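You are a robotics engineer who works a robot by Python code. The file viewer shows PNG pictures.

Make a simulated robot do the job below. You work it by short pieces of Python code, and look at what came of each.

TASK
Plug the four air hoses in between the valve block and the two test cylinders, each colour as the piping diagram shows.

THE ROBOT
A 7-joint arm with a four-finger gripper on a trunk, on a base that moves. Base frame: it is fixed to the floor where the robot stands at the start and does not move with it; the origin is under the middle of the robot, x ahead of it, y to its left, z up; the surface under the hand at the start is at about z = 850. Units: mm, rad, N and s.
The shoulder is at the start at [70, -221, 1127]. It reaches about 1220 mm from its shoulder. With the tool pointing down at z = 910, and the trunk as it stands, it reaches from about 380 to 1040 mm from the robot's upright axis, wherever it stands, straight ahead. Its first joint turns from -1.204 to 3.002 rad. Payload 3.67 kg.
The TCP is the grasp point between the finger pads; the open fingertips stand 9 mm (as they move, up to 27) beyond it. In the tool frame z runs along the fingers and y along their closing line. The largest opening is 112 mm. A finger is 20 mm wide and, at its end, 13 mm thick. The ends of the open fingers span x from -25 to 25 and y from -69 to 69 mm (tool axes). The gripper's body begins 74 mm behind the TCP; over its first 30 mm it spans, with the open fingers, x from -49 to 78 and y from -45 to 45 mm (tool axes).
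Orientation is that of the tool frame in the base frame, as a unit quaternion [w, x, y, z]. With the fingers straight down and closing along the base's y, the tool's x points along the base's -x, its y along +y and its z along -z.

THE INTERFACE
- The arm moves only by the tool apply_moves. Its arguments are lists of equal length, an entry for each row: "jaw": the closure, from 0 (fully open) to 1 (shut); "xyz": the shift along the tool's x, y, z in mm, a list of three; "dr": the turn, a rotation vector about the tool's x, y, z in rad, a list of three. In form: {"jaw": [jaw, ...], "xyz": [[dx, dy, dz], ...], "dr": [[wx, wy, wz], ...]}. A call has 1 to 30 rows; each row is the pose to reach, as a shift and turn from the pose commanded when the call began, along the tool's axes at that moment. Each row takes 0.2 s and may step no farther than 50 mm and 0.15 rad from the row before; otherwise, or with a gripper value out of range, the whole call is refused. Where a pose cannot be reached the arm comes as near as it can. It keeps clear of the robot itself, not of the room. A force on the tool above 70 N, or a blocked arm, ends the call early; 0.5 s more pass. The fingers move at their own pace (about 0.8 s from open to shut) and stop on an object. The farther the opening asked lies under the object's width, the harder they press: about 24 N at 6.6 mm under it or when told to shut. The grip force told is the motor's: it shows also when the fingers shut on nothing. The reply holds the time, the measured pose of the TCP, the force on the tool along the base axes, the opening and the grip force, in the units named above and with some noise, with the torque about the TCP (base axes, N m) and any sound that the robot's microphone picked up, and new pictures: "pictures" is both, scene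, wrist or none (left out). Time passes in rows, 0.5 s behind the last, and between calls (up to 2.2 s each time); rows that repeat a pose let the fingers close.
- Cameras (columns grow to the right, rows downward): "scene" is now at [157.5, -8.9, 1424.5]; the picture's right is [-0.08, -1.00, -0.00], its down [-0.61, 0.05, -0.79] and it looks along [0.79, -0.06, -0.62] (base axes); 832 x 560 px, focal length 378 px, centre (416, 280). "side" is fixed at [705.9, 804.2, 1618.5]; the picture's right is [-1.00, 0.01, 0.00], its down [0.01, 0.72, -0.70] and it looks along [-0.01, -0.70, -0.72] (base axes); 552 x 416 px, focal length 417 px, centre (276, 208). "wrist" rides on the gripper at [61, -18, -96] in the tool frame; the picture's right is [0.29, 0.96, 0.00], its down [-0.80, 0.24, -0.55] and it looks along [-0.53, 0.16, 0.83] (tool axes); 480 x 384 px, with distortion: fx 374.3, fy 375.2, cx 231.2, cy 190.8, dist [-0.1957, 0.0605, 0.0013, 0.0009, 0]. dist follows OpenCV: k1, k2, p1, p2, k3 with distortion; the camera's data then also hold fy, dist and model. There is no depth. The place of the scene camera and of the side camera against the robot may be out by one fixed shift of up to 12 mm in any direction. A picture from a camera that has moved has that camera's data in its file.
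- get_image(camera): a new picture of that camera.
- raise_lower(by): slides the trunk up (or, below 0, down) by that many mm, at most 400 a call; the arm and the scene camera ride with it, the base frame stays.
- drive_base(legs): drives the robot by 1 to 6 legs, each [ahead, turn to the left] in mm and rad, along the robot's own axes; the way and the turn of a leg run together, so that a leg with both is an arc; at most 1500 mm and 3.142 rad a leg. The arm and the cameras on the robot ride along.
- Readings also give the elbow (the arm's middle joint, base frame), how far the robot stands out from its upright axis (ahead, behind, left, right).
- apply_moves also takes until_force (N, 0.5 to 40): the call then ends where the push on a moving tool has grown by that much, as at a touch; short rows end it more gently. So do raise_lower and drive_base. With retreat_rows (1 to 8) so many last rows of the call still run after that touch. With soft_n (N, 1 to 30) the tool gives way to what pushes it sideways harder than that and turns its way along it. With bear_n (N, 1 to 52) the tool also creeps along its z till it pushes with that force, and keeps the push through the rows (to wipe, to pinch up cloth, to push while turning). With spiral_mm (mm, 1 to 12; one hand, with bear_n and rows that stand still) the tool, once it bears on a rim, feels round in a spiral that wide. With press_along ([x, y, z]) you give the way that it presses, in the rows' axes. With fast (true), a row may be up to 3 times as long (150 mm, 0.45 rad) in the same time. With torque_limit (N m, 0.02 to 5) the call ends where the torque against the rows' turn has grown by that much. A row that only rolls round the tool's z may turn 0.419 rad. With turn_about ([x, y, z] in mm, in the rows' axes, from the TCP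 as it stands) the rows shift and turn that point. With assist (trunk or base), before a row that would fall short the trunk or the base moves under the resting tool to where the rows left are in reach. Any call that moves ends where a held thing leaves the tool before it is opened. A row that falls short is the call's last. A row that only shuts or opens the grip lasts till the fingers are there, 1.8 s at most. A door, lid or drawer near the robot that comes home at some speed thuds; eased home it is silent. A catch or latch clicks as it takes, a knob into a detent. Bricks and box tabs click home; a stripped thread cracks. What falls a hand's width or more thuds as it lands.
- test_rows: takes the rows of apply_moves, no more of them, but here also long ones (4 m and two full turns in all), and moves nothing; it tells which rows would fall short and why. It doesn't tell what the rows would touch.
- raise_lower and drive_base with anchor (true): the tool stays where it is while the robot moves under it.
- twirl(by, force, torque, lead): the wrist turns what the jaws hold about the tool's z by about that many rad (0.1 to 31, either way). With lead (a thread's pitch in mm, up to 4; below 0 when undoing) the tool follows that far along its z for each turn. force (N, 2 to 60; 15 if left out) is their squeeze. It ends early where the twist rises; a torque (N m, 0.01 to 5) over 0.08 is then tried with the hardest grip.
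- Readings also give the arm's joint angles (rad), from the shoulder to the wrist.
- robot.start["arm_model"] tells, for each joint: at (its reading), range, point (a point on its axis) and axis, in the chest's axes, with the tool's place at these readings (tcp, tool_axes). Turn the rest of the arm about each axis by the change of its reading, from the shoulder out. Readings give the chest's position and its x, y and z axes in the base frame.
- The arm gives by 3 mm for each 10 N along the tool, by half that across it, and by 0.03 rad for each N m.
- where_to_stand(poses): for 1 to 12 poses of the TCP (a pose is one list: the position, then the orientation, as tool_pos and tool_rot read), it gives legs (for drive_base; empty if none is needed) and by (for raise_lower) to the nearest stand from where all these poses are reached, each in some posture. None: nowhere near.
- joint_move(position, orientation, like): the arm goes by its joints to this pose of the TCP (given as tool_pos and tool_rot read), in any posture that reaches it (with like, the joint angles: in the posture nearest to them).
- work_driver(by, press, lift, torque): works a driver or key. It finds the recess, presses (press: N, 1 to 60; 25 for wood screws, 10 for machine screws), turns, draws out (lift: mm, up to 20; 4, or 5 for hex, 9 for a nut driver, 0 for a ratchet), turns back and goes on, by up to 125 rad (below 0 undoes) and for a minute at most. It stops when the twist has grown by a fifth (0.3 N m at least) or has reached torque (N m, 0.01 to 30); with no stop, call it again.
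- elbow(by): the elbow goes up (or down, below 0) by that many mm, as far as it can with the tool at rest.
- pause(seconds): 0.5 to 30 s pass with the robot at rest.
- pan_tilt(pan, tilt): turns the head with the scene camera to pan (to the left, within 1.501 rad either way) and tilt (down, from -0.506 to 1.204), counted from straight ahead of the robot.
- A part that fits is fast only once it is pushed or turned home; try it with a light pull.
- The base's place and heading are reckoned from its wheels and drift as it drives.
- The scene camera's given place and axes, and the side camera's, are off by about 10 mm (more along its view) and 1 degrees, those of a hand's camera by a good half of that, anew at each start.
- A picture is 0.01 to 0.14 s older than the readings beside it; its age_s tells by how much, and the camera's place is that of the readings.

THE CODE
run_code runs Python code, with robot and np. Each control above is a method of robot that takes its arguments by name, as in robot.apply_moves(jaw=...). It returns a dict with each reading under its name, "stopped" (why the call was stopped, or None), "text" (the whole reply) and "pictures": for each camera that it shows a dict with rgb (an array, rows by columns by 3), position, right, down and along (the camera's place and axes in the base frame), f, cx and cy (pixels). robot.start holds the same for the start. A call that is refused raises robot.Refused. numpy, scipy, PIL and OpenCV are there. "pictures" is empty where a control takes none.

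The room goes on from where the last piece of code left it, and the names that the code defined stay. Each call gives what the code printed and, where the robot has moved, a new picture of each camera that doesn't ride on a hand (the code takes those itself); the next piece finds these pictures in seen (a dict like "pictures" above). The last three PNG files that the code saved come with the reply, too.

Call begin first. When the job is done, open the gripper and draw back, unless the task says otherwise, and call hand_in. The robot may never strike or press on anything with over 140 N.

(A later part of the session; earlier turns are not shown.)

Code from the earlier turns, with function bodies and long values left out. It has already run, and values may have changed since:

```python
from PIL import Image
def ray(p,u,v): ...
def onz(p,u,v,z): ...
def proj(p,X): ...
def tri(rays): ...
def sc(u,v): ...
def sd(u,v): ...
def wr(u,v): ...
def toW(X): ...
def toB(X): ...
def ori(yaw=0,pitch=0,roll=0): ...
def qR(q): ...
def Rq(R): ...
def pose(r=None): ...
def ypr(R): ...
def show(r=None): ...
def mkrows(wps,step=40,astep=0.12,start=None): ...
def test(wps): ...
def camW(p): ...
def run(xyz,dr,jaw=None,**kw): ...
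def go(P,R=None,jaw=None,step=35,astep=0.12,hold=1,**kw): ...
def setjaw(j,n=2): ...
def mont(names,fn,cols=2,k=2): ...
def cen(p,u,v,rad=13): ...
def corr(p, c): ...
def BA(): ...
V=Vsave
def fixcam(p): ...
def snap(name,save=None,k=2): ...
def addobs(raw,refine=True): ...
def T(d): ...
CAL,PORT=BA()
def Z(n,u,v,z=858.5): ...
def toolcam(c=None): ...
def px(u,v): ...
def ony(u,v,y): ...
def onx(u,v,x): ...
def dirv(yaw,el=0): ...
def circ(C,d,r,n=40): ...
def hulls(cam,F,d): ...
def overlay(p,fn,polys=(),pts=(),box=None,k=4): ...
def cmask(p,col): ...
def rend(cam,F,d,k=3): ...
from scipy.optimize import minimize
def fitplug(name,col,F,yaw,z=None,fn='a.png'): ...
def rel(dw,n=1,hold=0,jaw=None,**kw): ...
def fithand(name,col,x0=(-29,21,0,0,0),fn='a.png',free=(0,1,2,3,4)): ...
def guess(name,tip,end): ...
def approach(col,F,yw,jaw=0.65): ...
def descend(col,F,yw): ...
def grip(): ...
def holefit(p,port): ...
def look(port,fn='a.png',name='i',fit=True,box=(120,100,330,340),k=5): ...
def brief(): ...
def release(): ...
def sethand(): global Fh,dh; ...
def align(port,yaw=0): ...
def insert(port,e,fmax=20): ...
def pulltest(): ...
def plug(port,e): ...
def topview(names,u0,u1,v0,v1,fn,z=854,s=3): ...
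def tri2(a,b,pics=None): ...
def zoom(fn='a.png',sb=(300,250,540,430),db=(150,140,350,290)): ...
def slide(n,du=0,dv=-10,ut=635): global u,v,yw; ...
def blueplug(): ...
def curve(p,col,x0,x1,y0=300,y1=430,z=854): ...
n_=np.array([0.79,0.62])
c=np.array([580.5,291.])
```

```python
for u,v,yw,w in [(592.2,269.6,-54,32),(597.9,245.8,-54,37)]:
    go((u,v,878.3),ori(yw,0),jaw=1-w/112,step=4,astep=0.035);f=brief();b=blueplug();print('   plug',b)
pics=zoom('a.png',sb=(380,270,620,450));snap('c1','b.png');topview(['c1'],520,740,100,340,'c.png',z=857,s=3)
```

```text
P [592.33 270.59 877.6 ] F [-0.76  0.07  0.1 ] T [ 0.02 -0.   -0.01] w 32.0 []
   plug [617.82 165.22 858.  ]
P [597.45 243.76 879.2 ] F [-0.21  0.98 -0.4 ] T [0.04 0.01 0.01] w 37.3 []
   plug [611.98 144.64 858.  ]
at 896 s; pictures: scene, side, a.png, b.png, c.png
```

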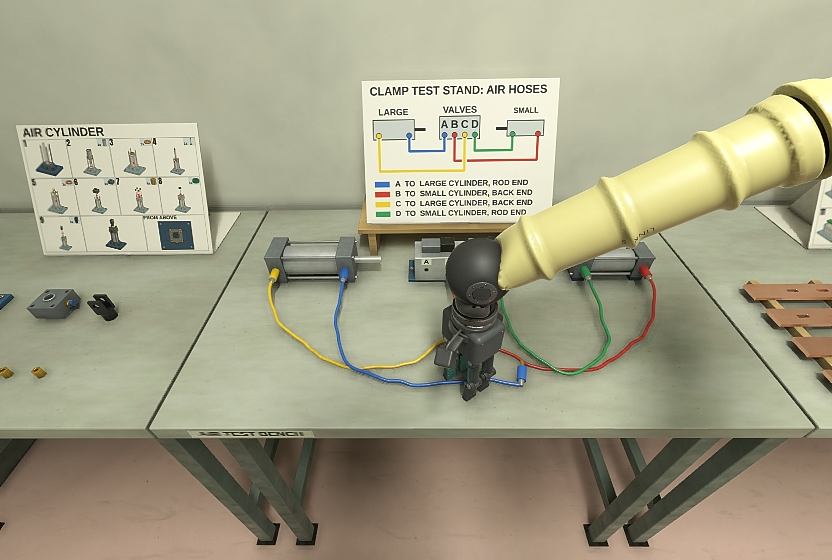

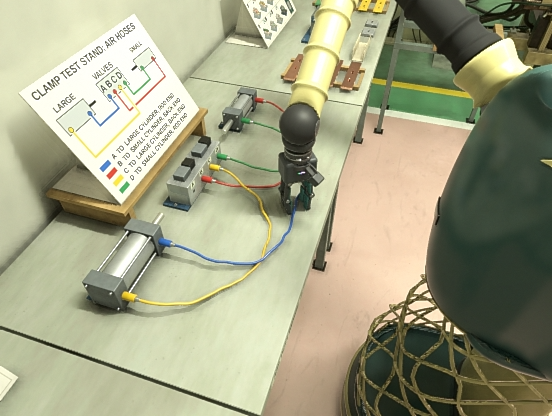

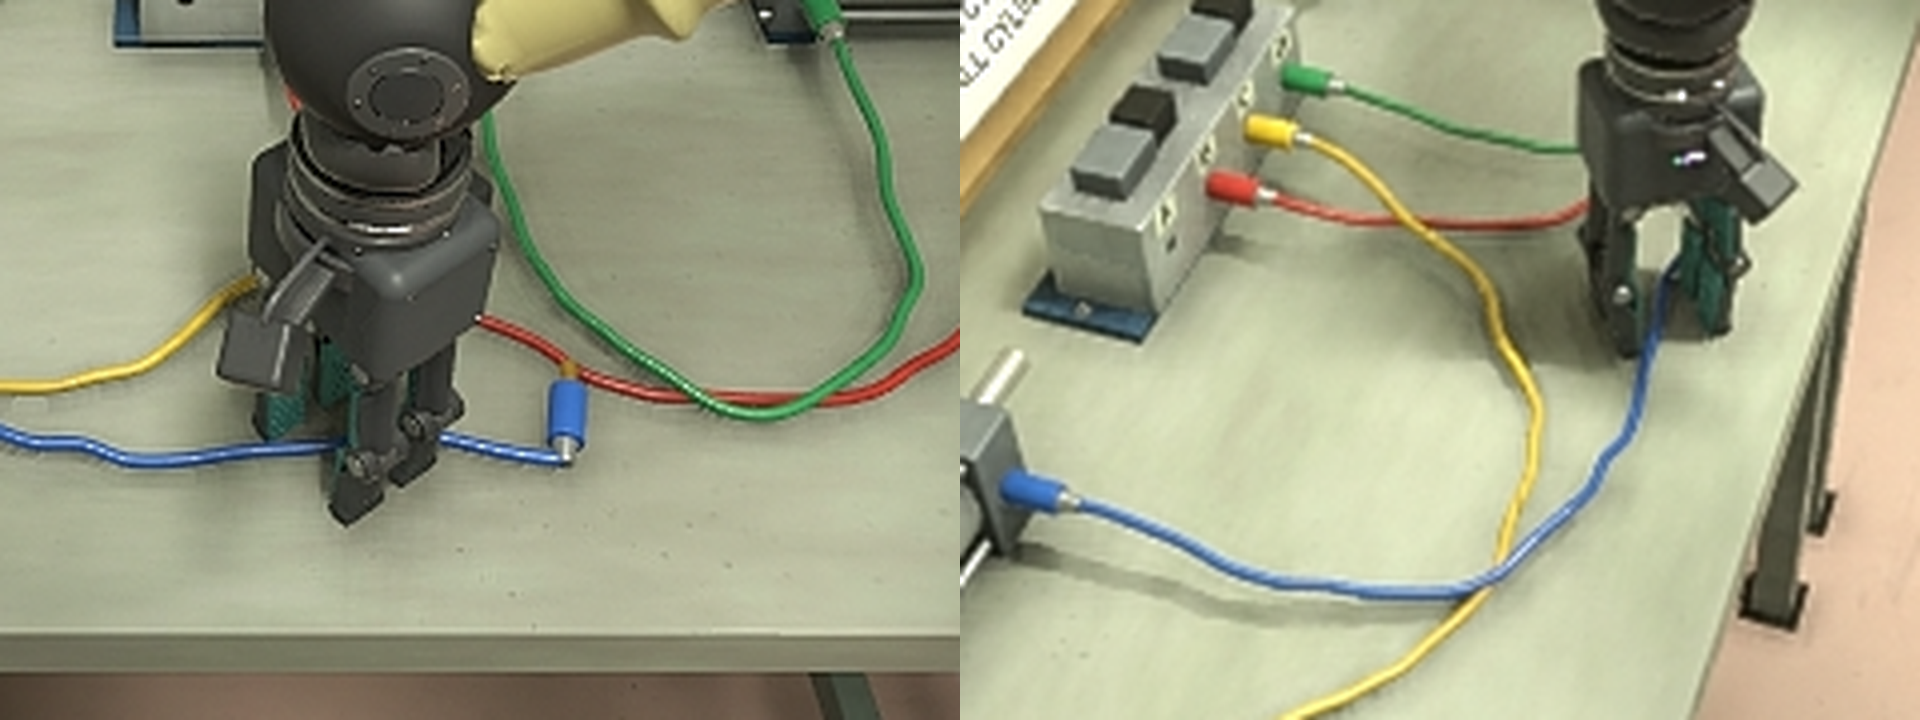

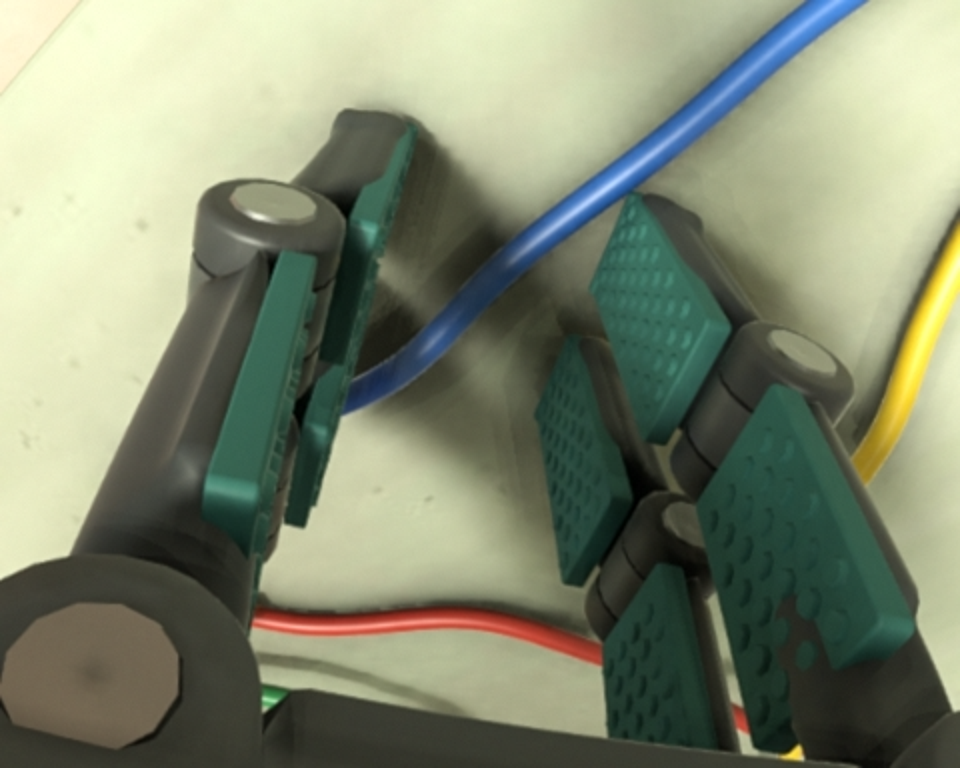

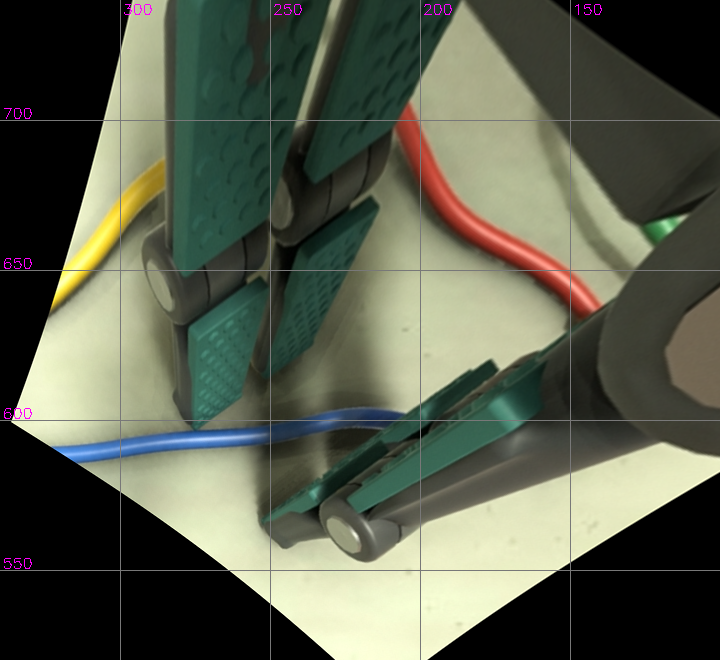

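```python
for u,v,yw in [(597,244,-63),(596,244,-73),(595,244,-83),(594,244,-92)]:
    go((u,v,878.3),ori(yw,0),step=4,astep=0.03);f=brief();b=blueplug();print('   plug',b)
    if b is None or b[0]<575: break
pics=zoom('a.png',sb=(380,270,620,450));snap('c1','b.png');topview(['c1'],520,740,80,340,'c.png',z=857,s=3)
```

```text
P [596.89 245.16 878.9 ] F [-1.23  0.86  0.5 ] T [-0.01 -0.01  0.02] w 37.3 []
   plug [610.7  144.61 858.  ]
P [595.93 242.95 878.  ] F [0.64 0.63 0.2 ] T [-0.02 -0.01 -0.02] w 36.5 []
   plug [610.71 144.4  858.  ]
P [594.77 244.26 877.8 ] F [-0.54 -0.28 -0.2 ] T [-0.01  0.02 -0.02] w 36.5 []
   plug [611.45 144.19 858.  ]
P [592.71 244.12 878.3 ] F [-0.38 -0.12 -1.1 ] T [-0.03  0.   -0.01] w 36.5 []
   plug [611.21 144.24 858.  ]
at 903 s; pictures: scene, side, a.png, b.png, c.png
```

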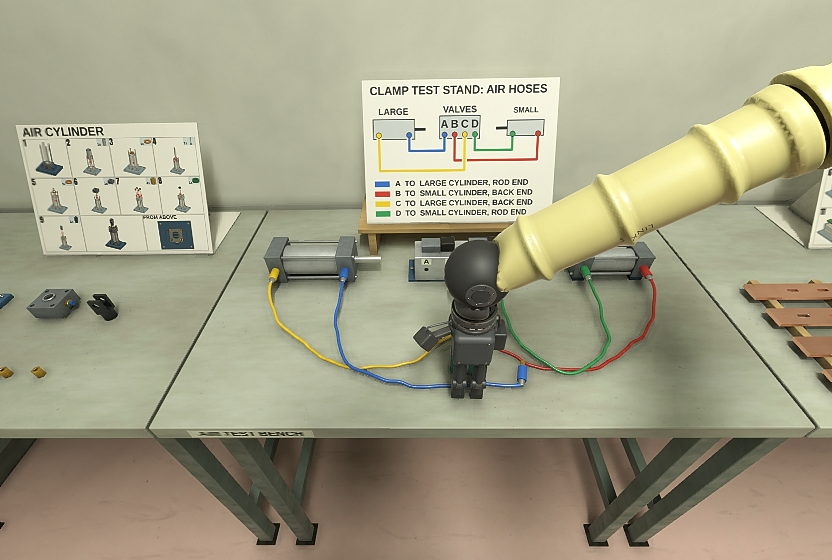

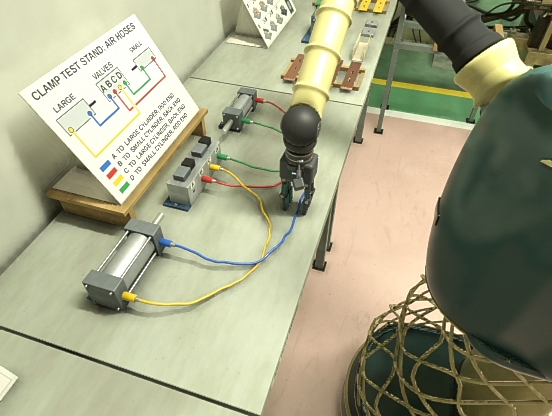

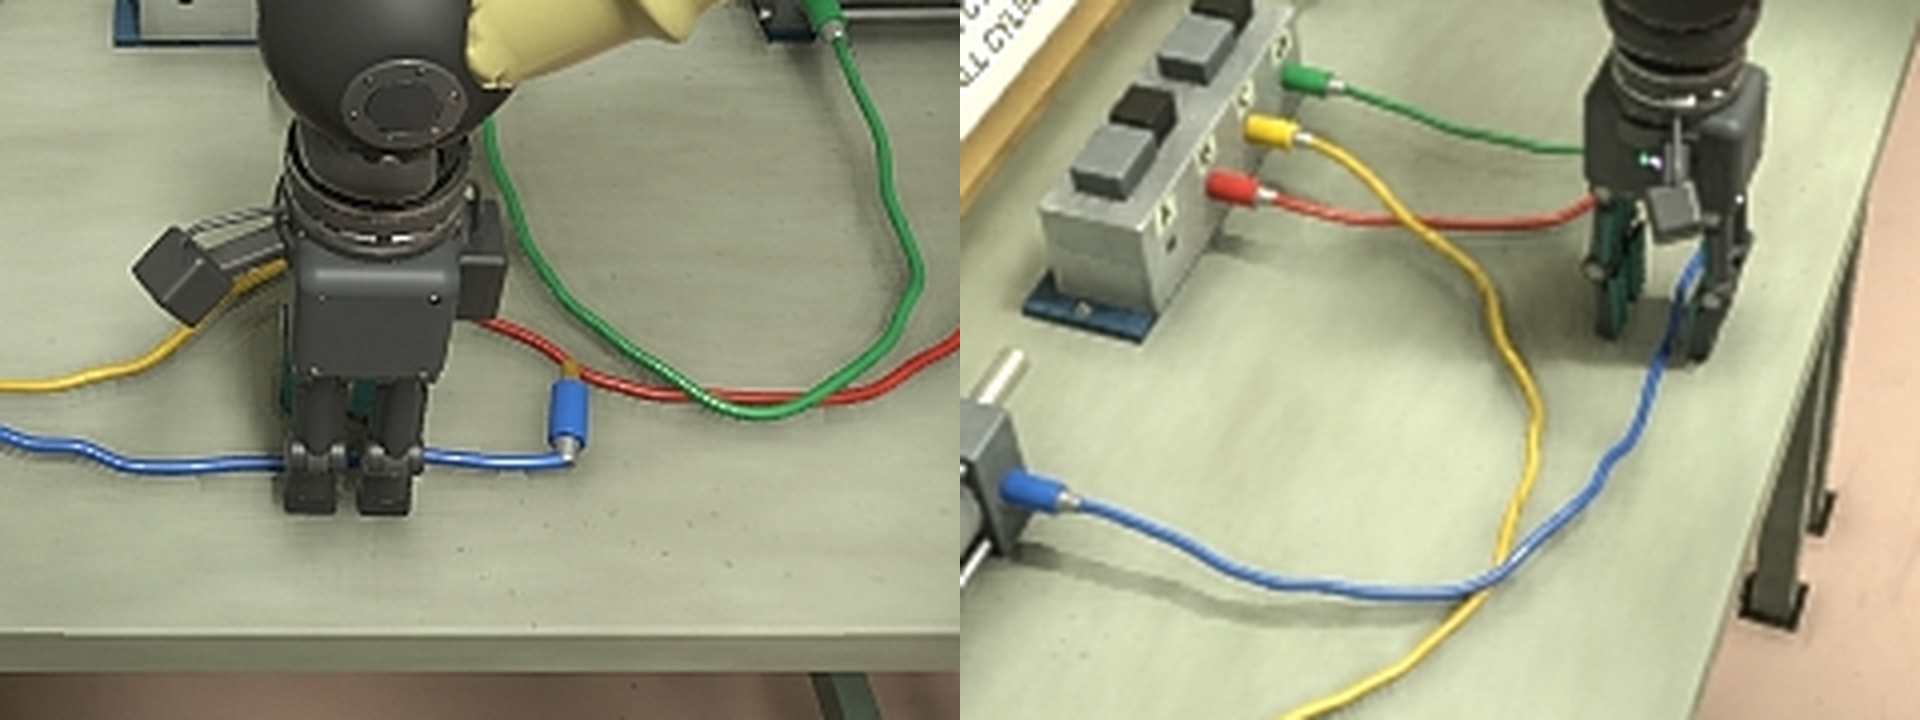

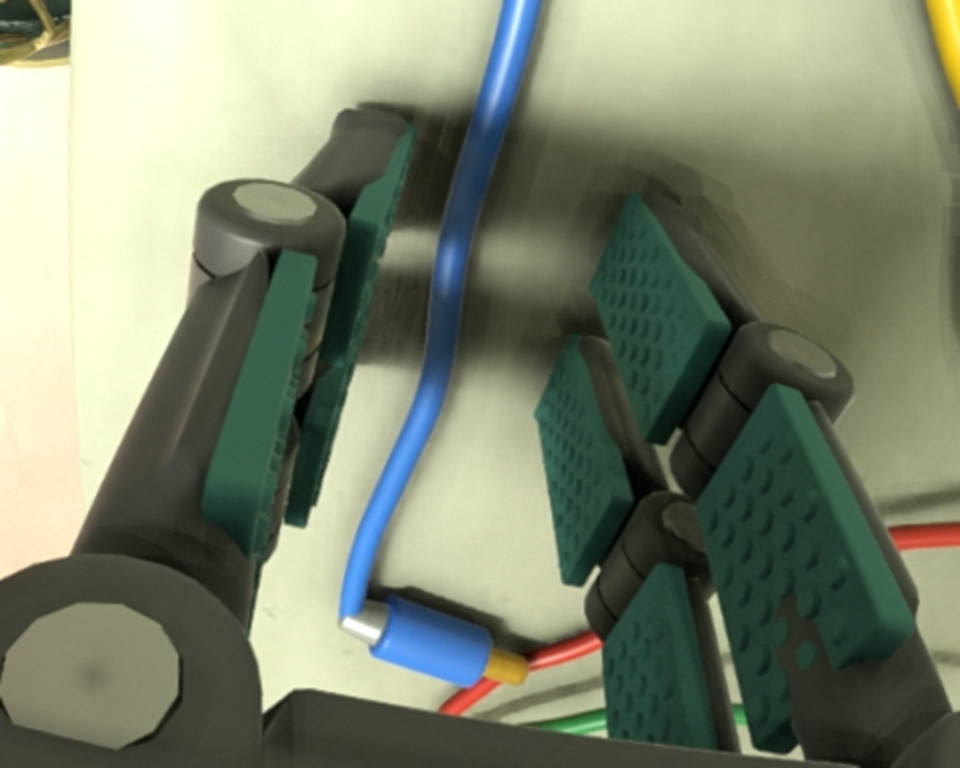

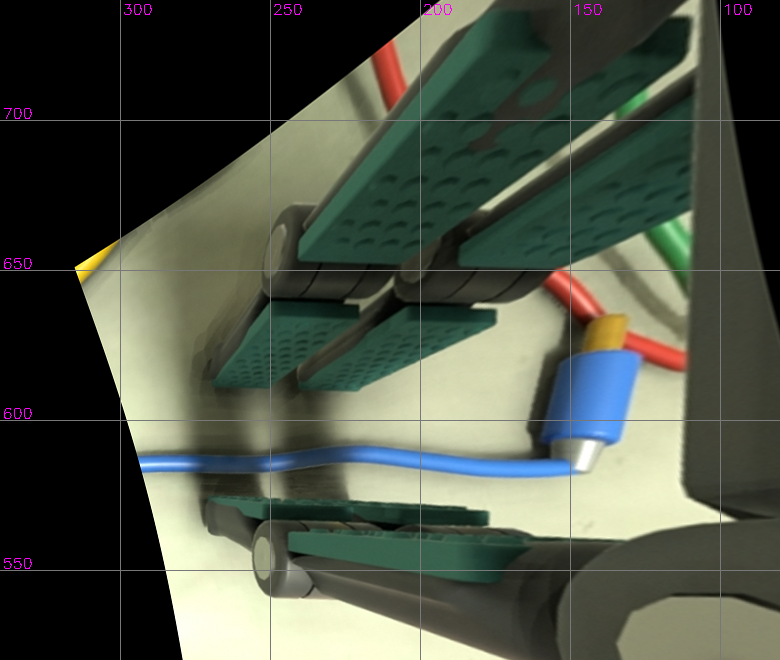

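```python
rel((0,0,45),n=6,hold=1);print(blueplug())
go((590,200,925),ori(-92,0),step=15);snap('s1')
go((584,147,925),ori(-5,0),step=15,astep=0.1);show();print(blueplug())
go((582,147,902),ori(-5,0),step=8);snap('s2','b.png')
topview(['c1','s1','s2'],560,650,100,200,'c.png',z=857.5,s=5)
```

```text
[611.23 144.26 858.  ]
t 909.8 P [583.67 146.79 924.1 ] ypr [-4.89  0.04  0.36] F [ 0.5  -0.26 -0.2 ] T [ 0.03 -0.01  0.06] w 36.5 ff 0.0 q [2.232, 0.876, 0.871, 2.396, 1.745, 1.168, -1.717] stop None
   >> ["joints allow a turn about the tool's z of: [5.585, -1.222]"]
[609.01 141.53 858.  ]
at 911 s; pictures: scene, side, b.png, c.png
```

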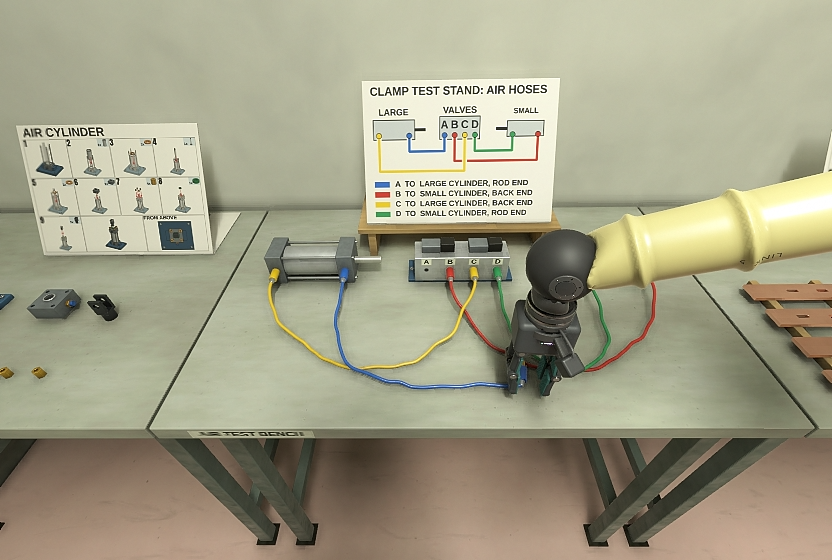

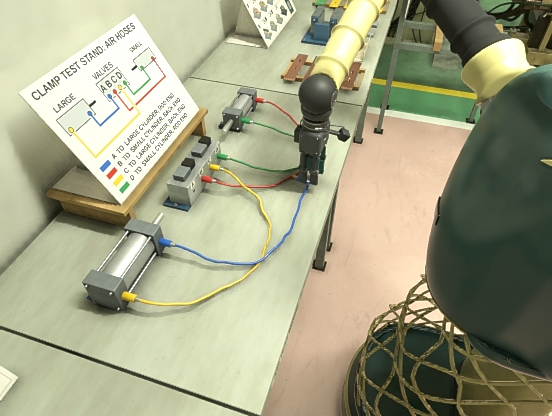

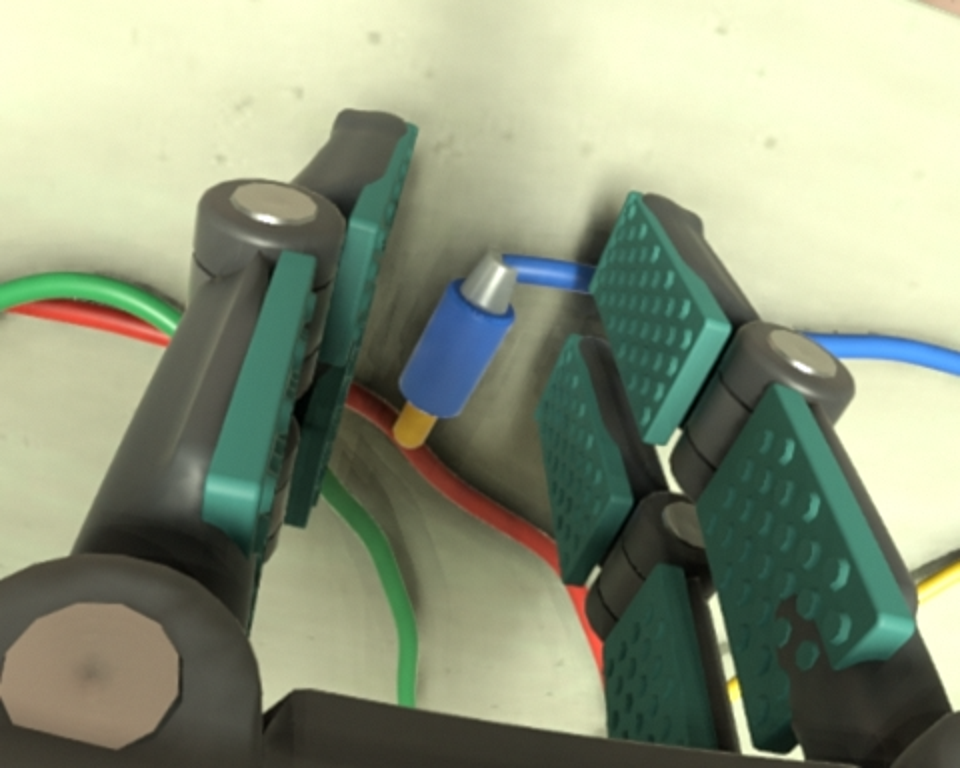

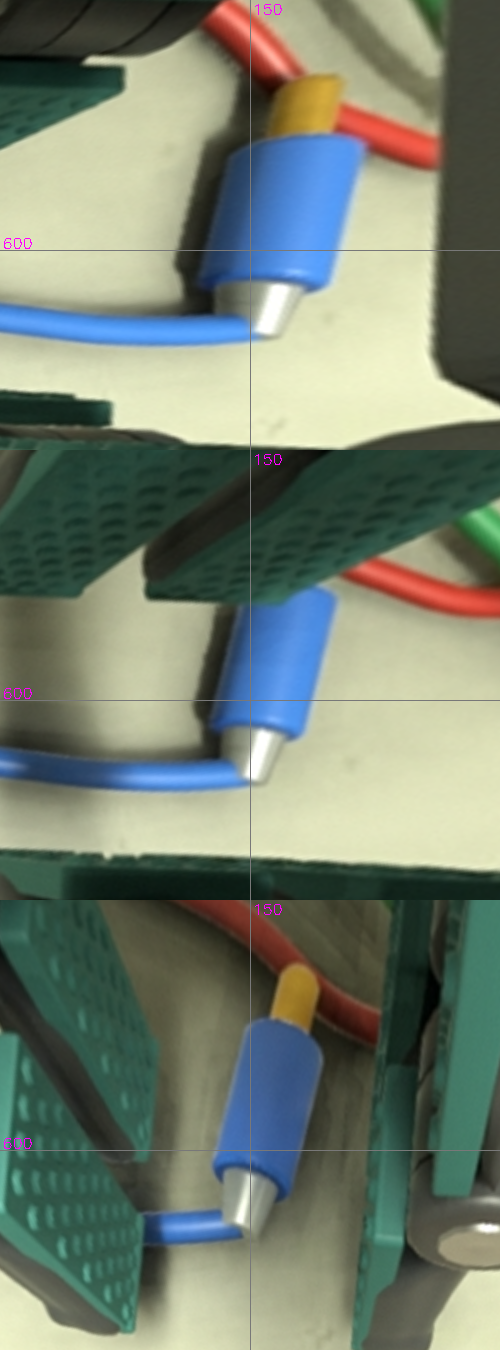

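```python
F,yw=fitplug('s2','blue',np.array([622,143.]),-11,fn='a.png')
go((583.3,147.3,890),ori(-3,0),jaw=1-32/112,step=4,hold=2);show()
P=pose()[0];rel((583.3-P[0],147.3-P[1],0),n=1,hold=2);brief()
rel((0,0,-6),n=6,hold=2,until_force=2);show();snap('s3','b.png')
topview(['s3'],560,650,100,200,'c.png',z=857.5,s=6)
```

```text
fit s2 [619.67 142.94 858.5 ] -14.299329438264817 in tool [-38.75  -0.74  43.73]
t 912.7 P [584.52 146.12 890.9 ] ypr [-3.25 -0.06  0.34] F [0.82 0.06 0.3 ] T [0.03 0.02 0.02] w 31.9 ff 0.0 q [2.182, 0.86, 0.838, 2.395, 1.672, 1.124, -1.717] stop None
   >> ['mean force: [-0.2, 0.07, -0.17]', "joints allow a turn about the tool's z of: [4.712, -1.222]"]
P [582.54 147.06 891.  ] F [-0.38  0.15  0.14] T [0.01 0.01 0.01] w 31.9 []
t 915.2 P [582.13 147.03 885.2 ] ypr [-3.25 -0.06  0.34] F [ 0.   0.  -0.8] T [ 0.01  0.   -0.01] w 31.9 ff 0.0 q [2.173, 0.855, 0.834, 2.396, 1.66, 1.117, -1.709] stop None
   >> ['mean force: [-0.17, -0.07, 0.08]', "joints allow a turn about the tool's z of: [4.712, -1.222]"]
at 916 s; pictures: scene, side, a.png, b.png, c.png
```

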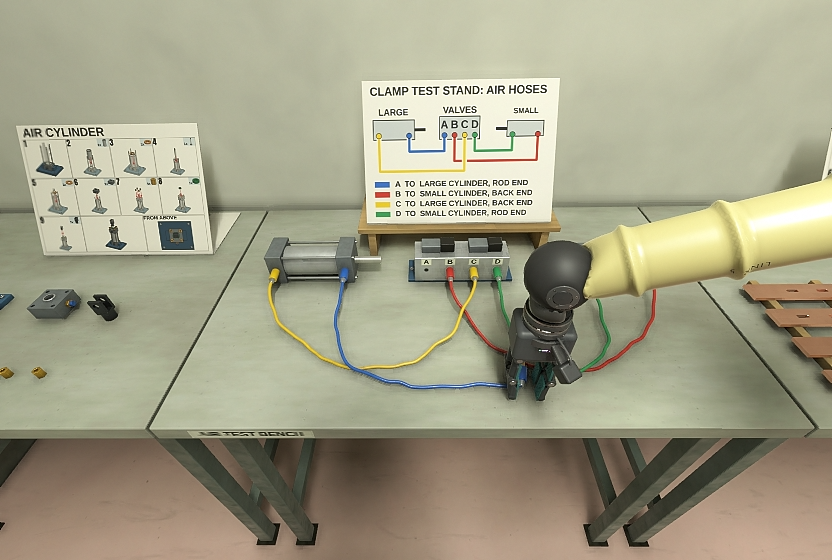

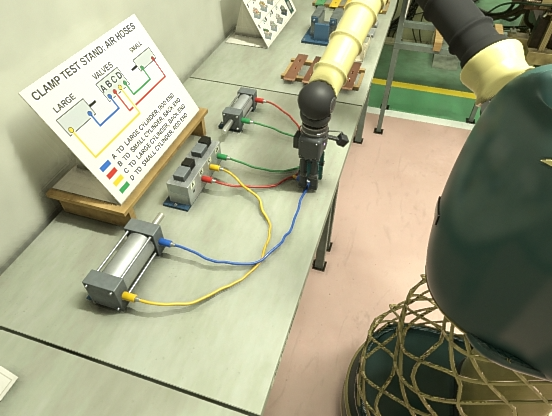

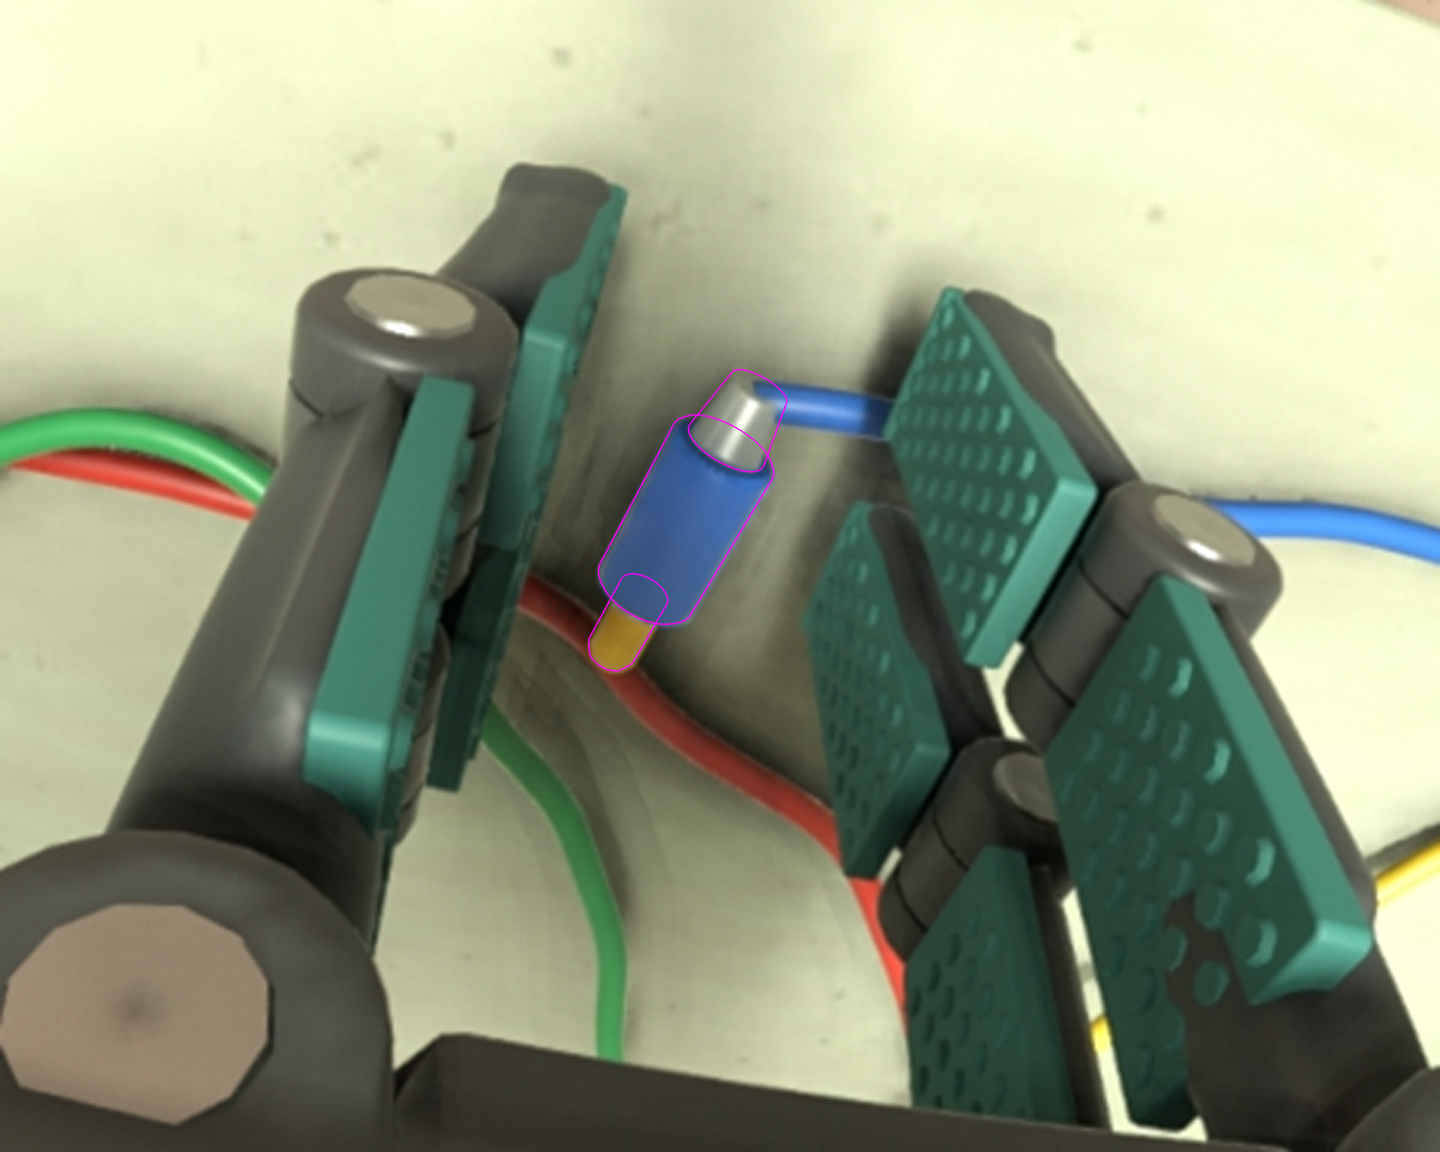

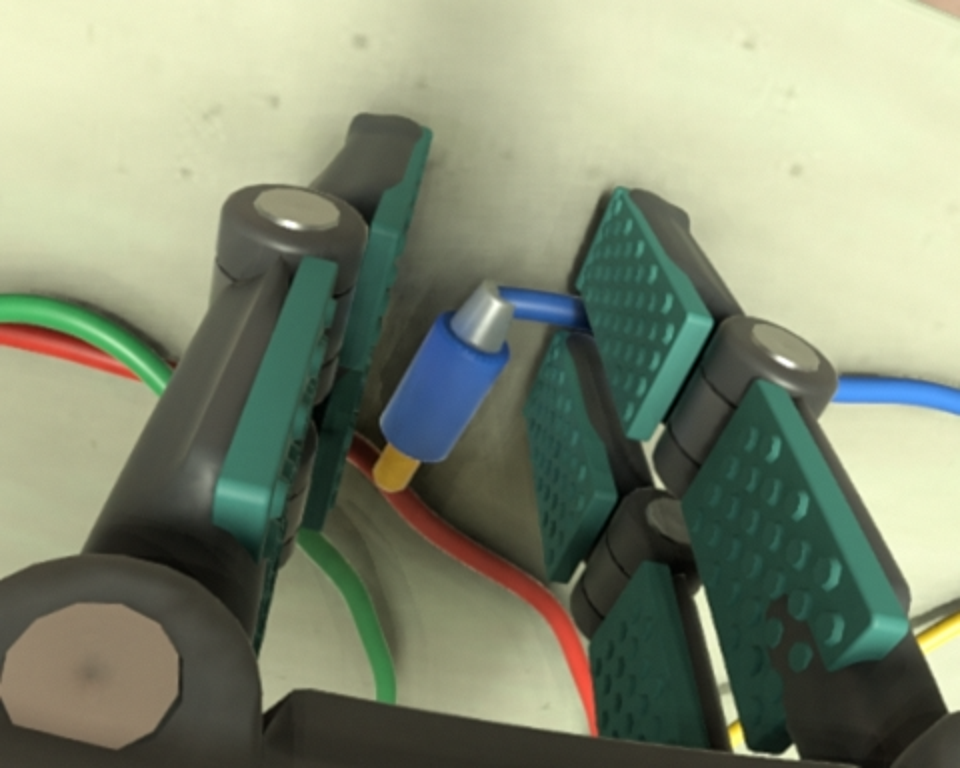

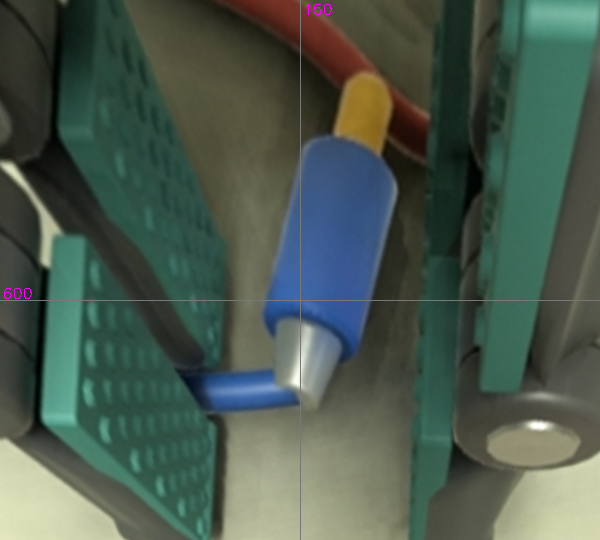

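```python
rel((0.6,0,0),n=1)
rel((0,0,-11),n=11,until_force=3);show()
rel((0,0,0.7),n=1);snap('h2','a.png')
topview(['h2'],560,650,100,200,'c.png',z=857.5,s=6)
```

```text
t 918.4 P [583.17 146.42 877.2 ] ypr [-3.25 -0.04  0.23] F [-0.7  -0.12  1.2 ] T [-0.04 -0.    0.01] w 31.9 ff 0.2 q [2.162, 0.852, 0.826, 2.393, 1.642, 1.108, -1.703] stop stopped in row 9: the force on the tool changed by as much as was asked; the commanded pose now lies on the row's line, as far along as the tool got
   >> ["joints allow a turn about the tool's z of: [4.712, -1.222]", "stopped in row 9: the force on the tool changed by as much as was asked; the commanded pose now lies on the row's line, as far along as the tool got"]
at 919 s; pictures: scene, side, a.png, c.png
```

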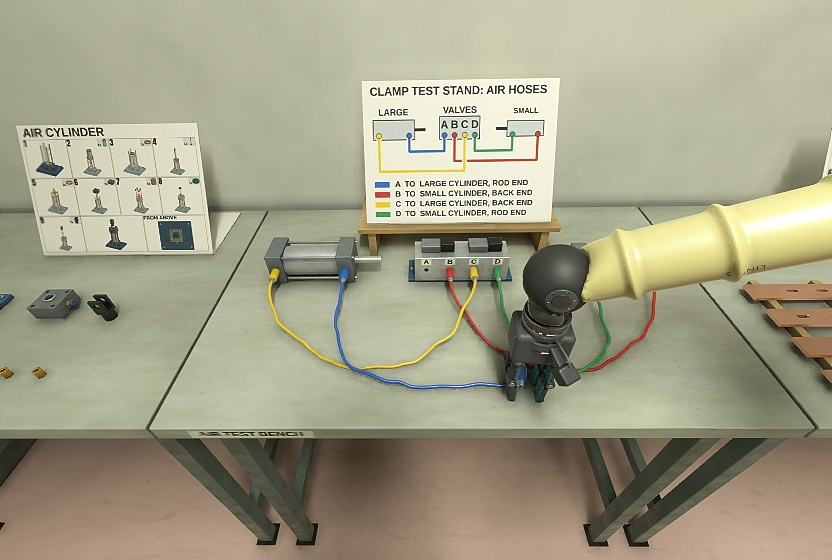

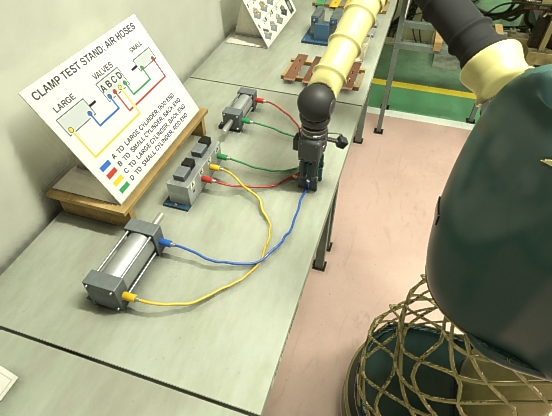

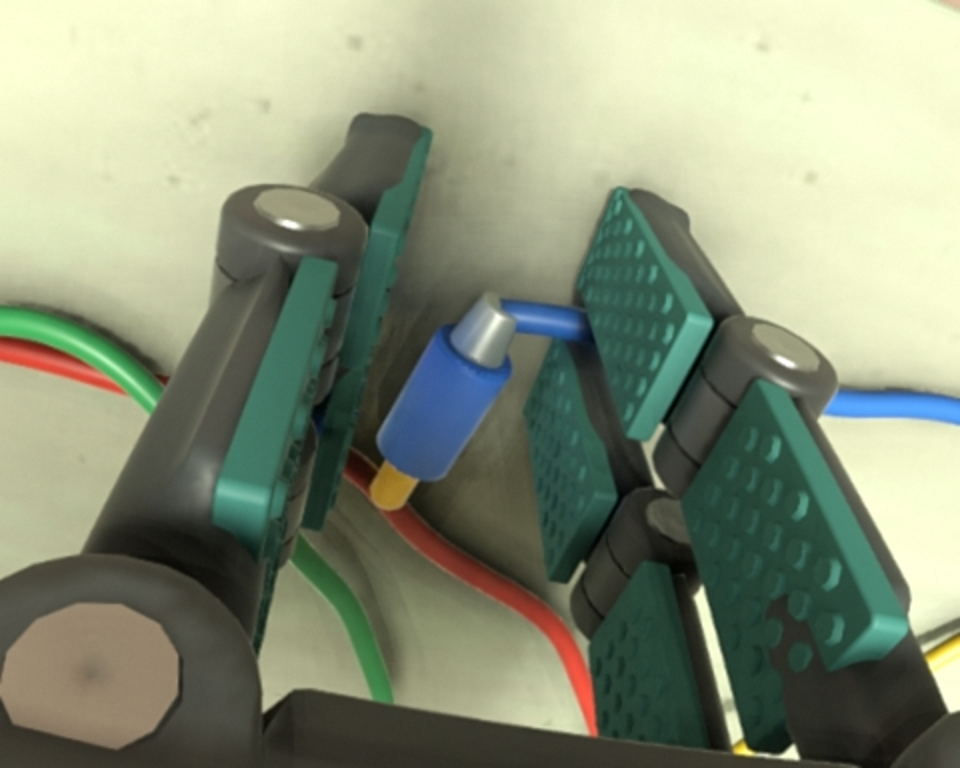

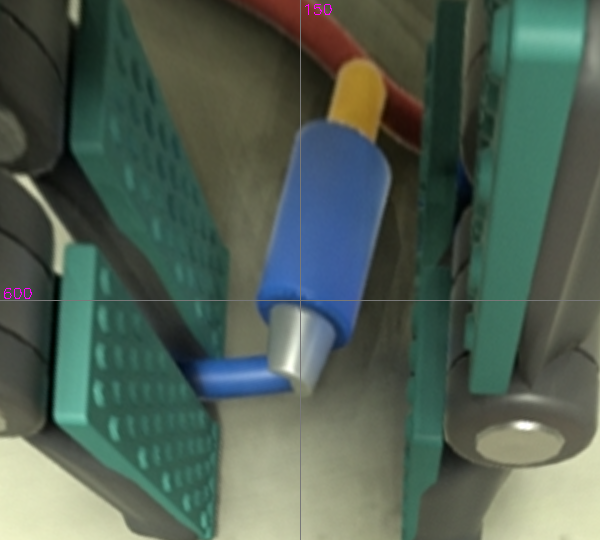

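```python
def d3(yaw,el): 
    a,b=np.radians([yaw,el]);return np.array([np.cos(a)*np.cos(b),np.sin(a)*np.cos(b),np.sin(b)])
def mkcost(name,col='blue'):
    p=V[name];cam=corr(p,CAL);m,b=cmask(p,col);M=(m|b).astype(float)
    def c(F,d):
        o=rend(cam,F,d,2);u_=np.maximum(o['nose'],o['sleeve'])*(1-o['ferr'])
        return -(u_*(2*M-1)).sum()
    return c
cs={n:mkcost(n) for n in('c1','s2','h2')}
for el in (0,3,6,9,12):
    res=[]
    for n in cs:
        x=np.array([620.5,143,-12.])
        f=lambda x:cs[n](np.array([x[0],x[1],858.5+28*np.sin(np.radians(el))]),d3(x[2],el))
        r_=minimize(f,x,method='Nelder-Mead',options=dict(initial_simplex=x+np.vstack([np.zeros(3),np.diag([2,2,3.])]),xatol=.05,fatol=2))
        res.append((n,np.round(r_.x,1).tolist(),round(r_.fun)))
    print(el,res)
grip();Image.fromarray(V['g0']['rgb']).crop((120,100,330,340)).resize((1050,1200),Image.BICUBIC).save('a.png')
```

```text
0 [('c1', [619.0, 142.7, -14.3], -1643), ('s2', [619.6, 142.9, -14.3], -1904), ('h2', [621.8, 142.6, -14.4], -2441)]
3 [('c1', [619.2, 144.4, -12.0], -1566), ('s2', [619.5, 142.7, -14.7], -1839), ('h2', [621.8, 142.2, -15.2], -2324)]
6 [('c1', [619.8, 145.8, -7.5], -1486), ('s2', [619.6, 142.4, -15.3], -1751), ('h2', [621.9, 141.8, -15.9], -2198)]
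9 [('c1', [619.7, 147.6, -3.1], -1415), ('s2', [619.4, 142.1, -16.1], -1667), ('h2', [621.7, 141.5, -16.5], -2074)]
12 [('c1', [619.4, 149.7, 2.1], -1380), ('s2', [619.1, 141.9, -16.6], -1585), ('h2', [621.5, 141.2, -17.5], -1951)]
t 921.0 P [582.96 148.67 879.4 ] ypr [-3.25 -0.11 -0.02] F [-0.25 -0.19  0.3 ] T [-0.05 -0.01  0.01] w 16.4 ff 23.6 q [2.164, 0.846, 0.827, 2.393, 1.646, 1.114, -1.7] stop None
   >> ['mean force: [-0.17, 0.04, -0.13]', "joints allow a turn about the tool's z of: [4.712, -1.222]"]
at 922 s; pictures: scene, side, a.png
```

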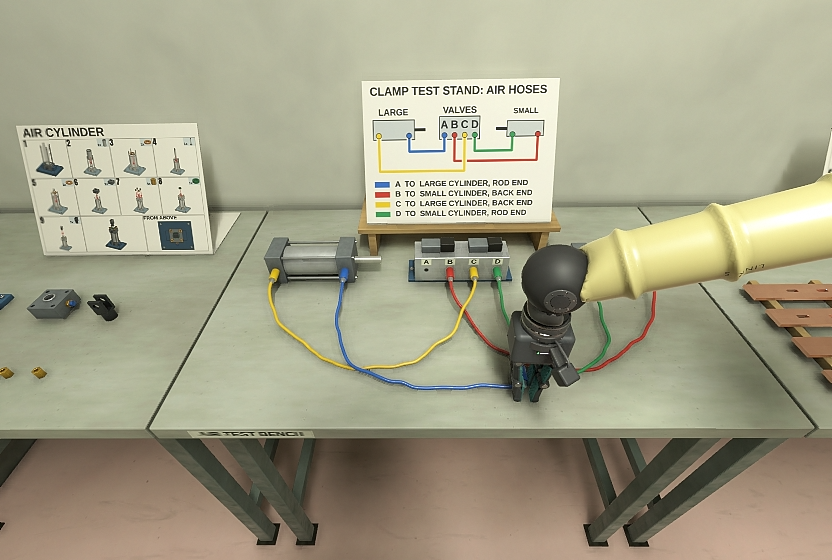

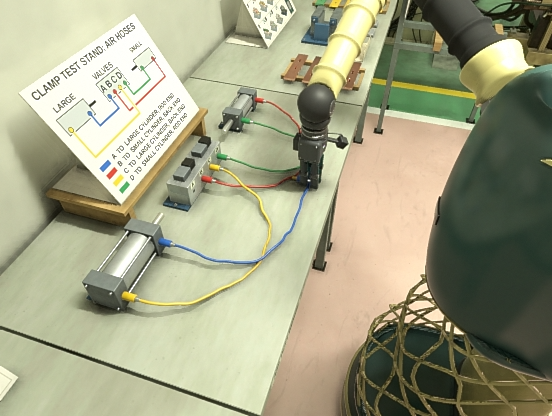

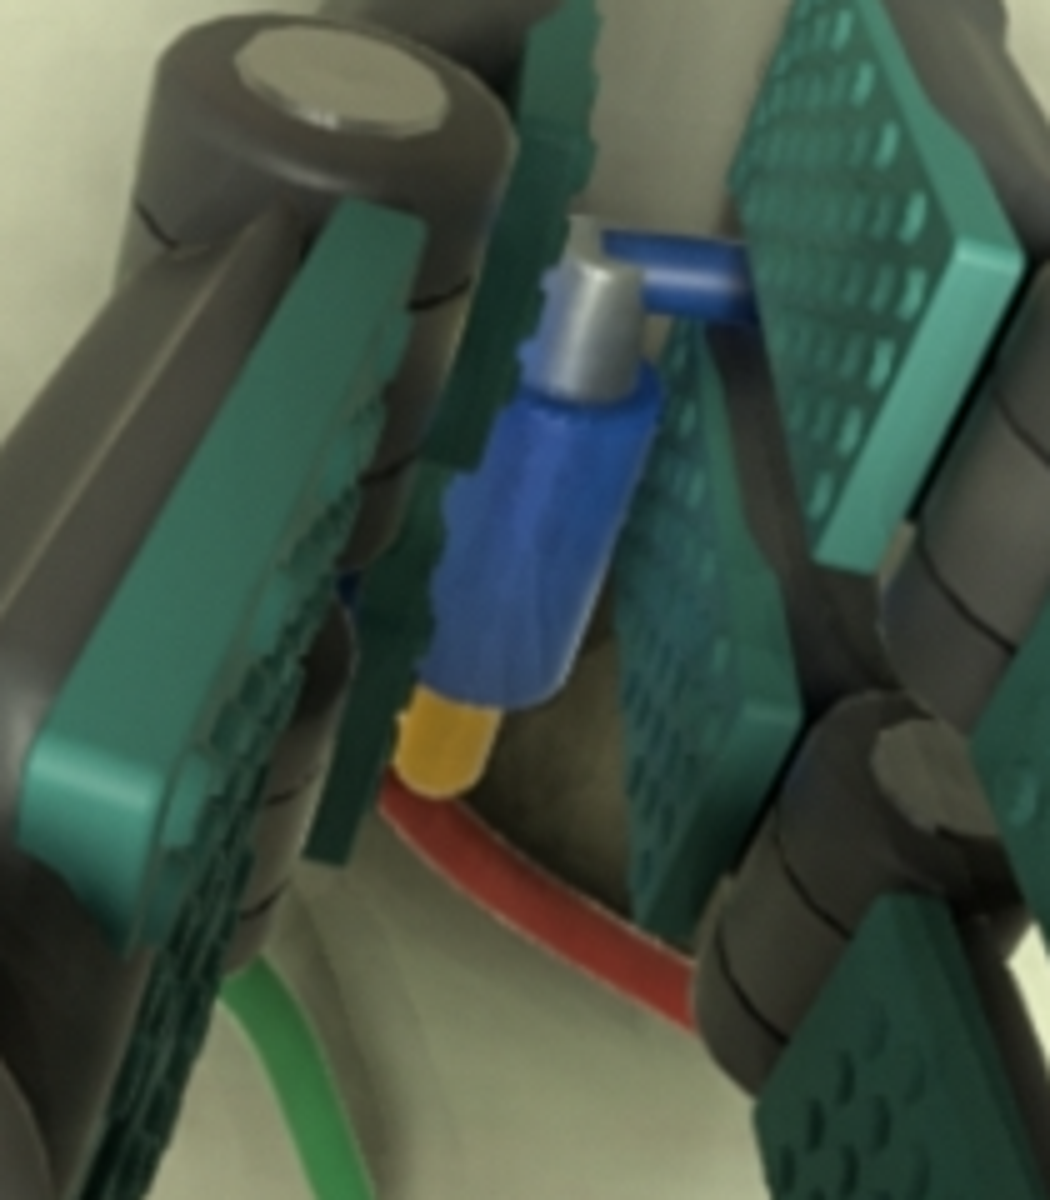

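```python
rel((-3,2,45),n=8,hold=1);show()
p=snap('g1');Fh=np.array([-38.8,-0.35,20.]);dh=np.array([-1.,0,0])
overlay(p,'a.png',hulls(toolcam(),Fh,dh).values(),k=5,box=(120,100,330,340))
overlay(V['g0'],'b.png',hulls(toolcam(),Fh,dh).values(),k=5,box=(120,100,330,340))
```

```text
t 923.5 P [580.19 150.08 925.1 ] ypr [-3.25 -0.11 -0.02] F [ 0.16  0.47 -0.7 ] T [0.01 0.01 0.01] w 16.4 ff 23.7 q [2.239, 0.862, 0.864, 2.402, 1.747, 1.161, -1.733] stop None
   >> ["joints allow a turn about the tool's z of: [5.585, -1.222]"]
at 924 s; pictures: scene, side, a.png, b.png
```

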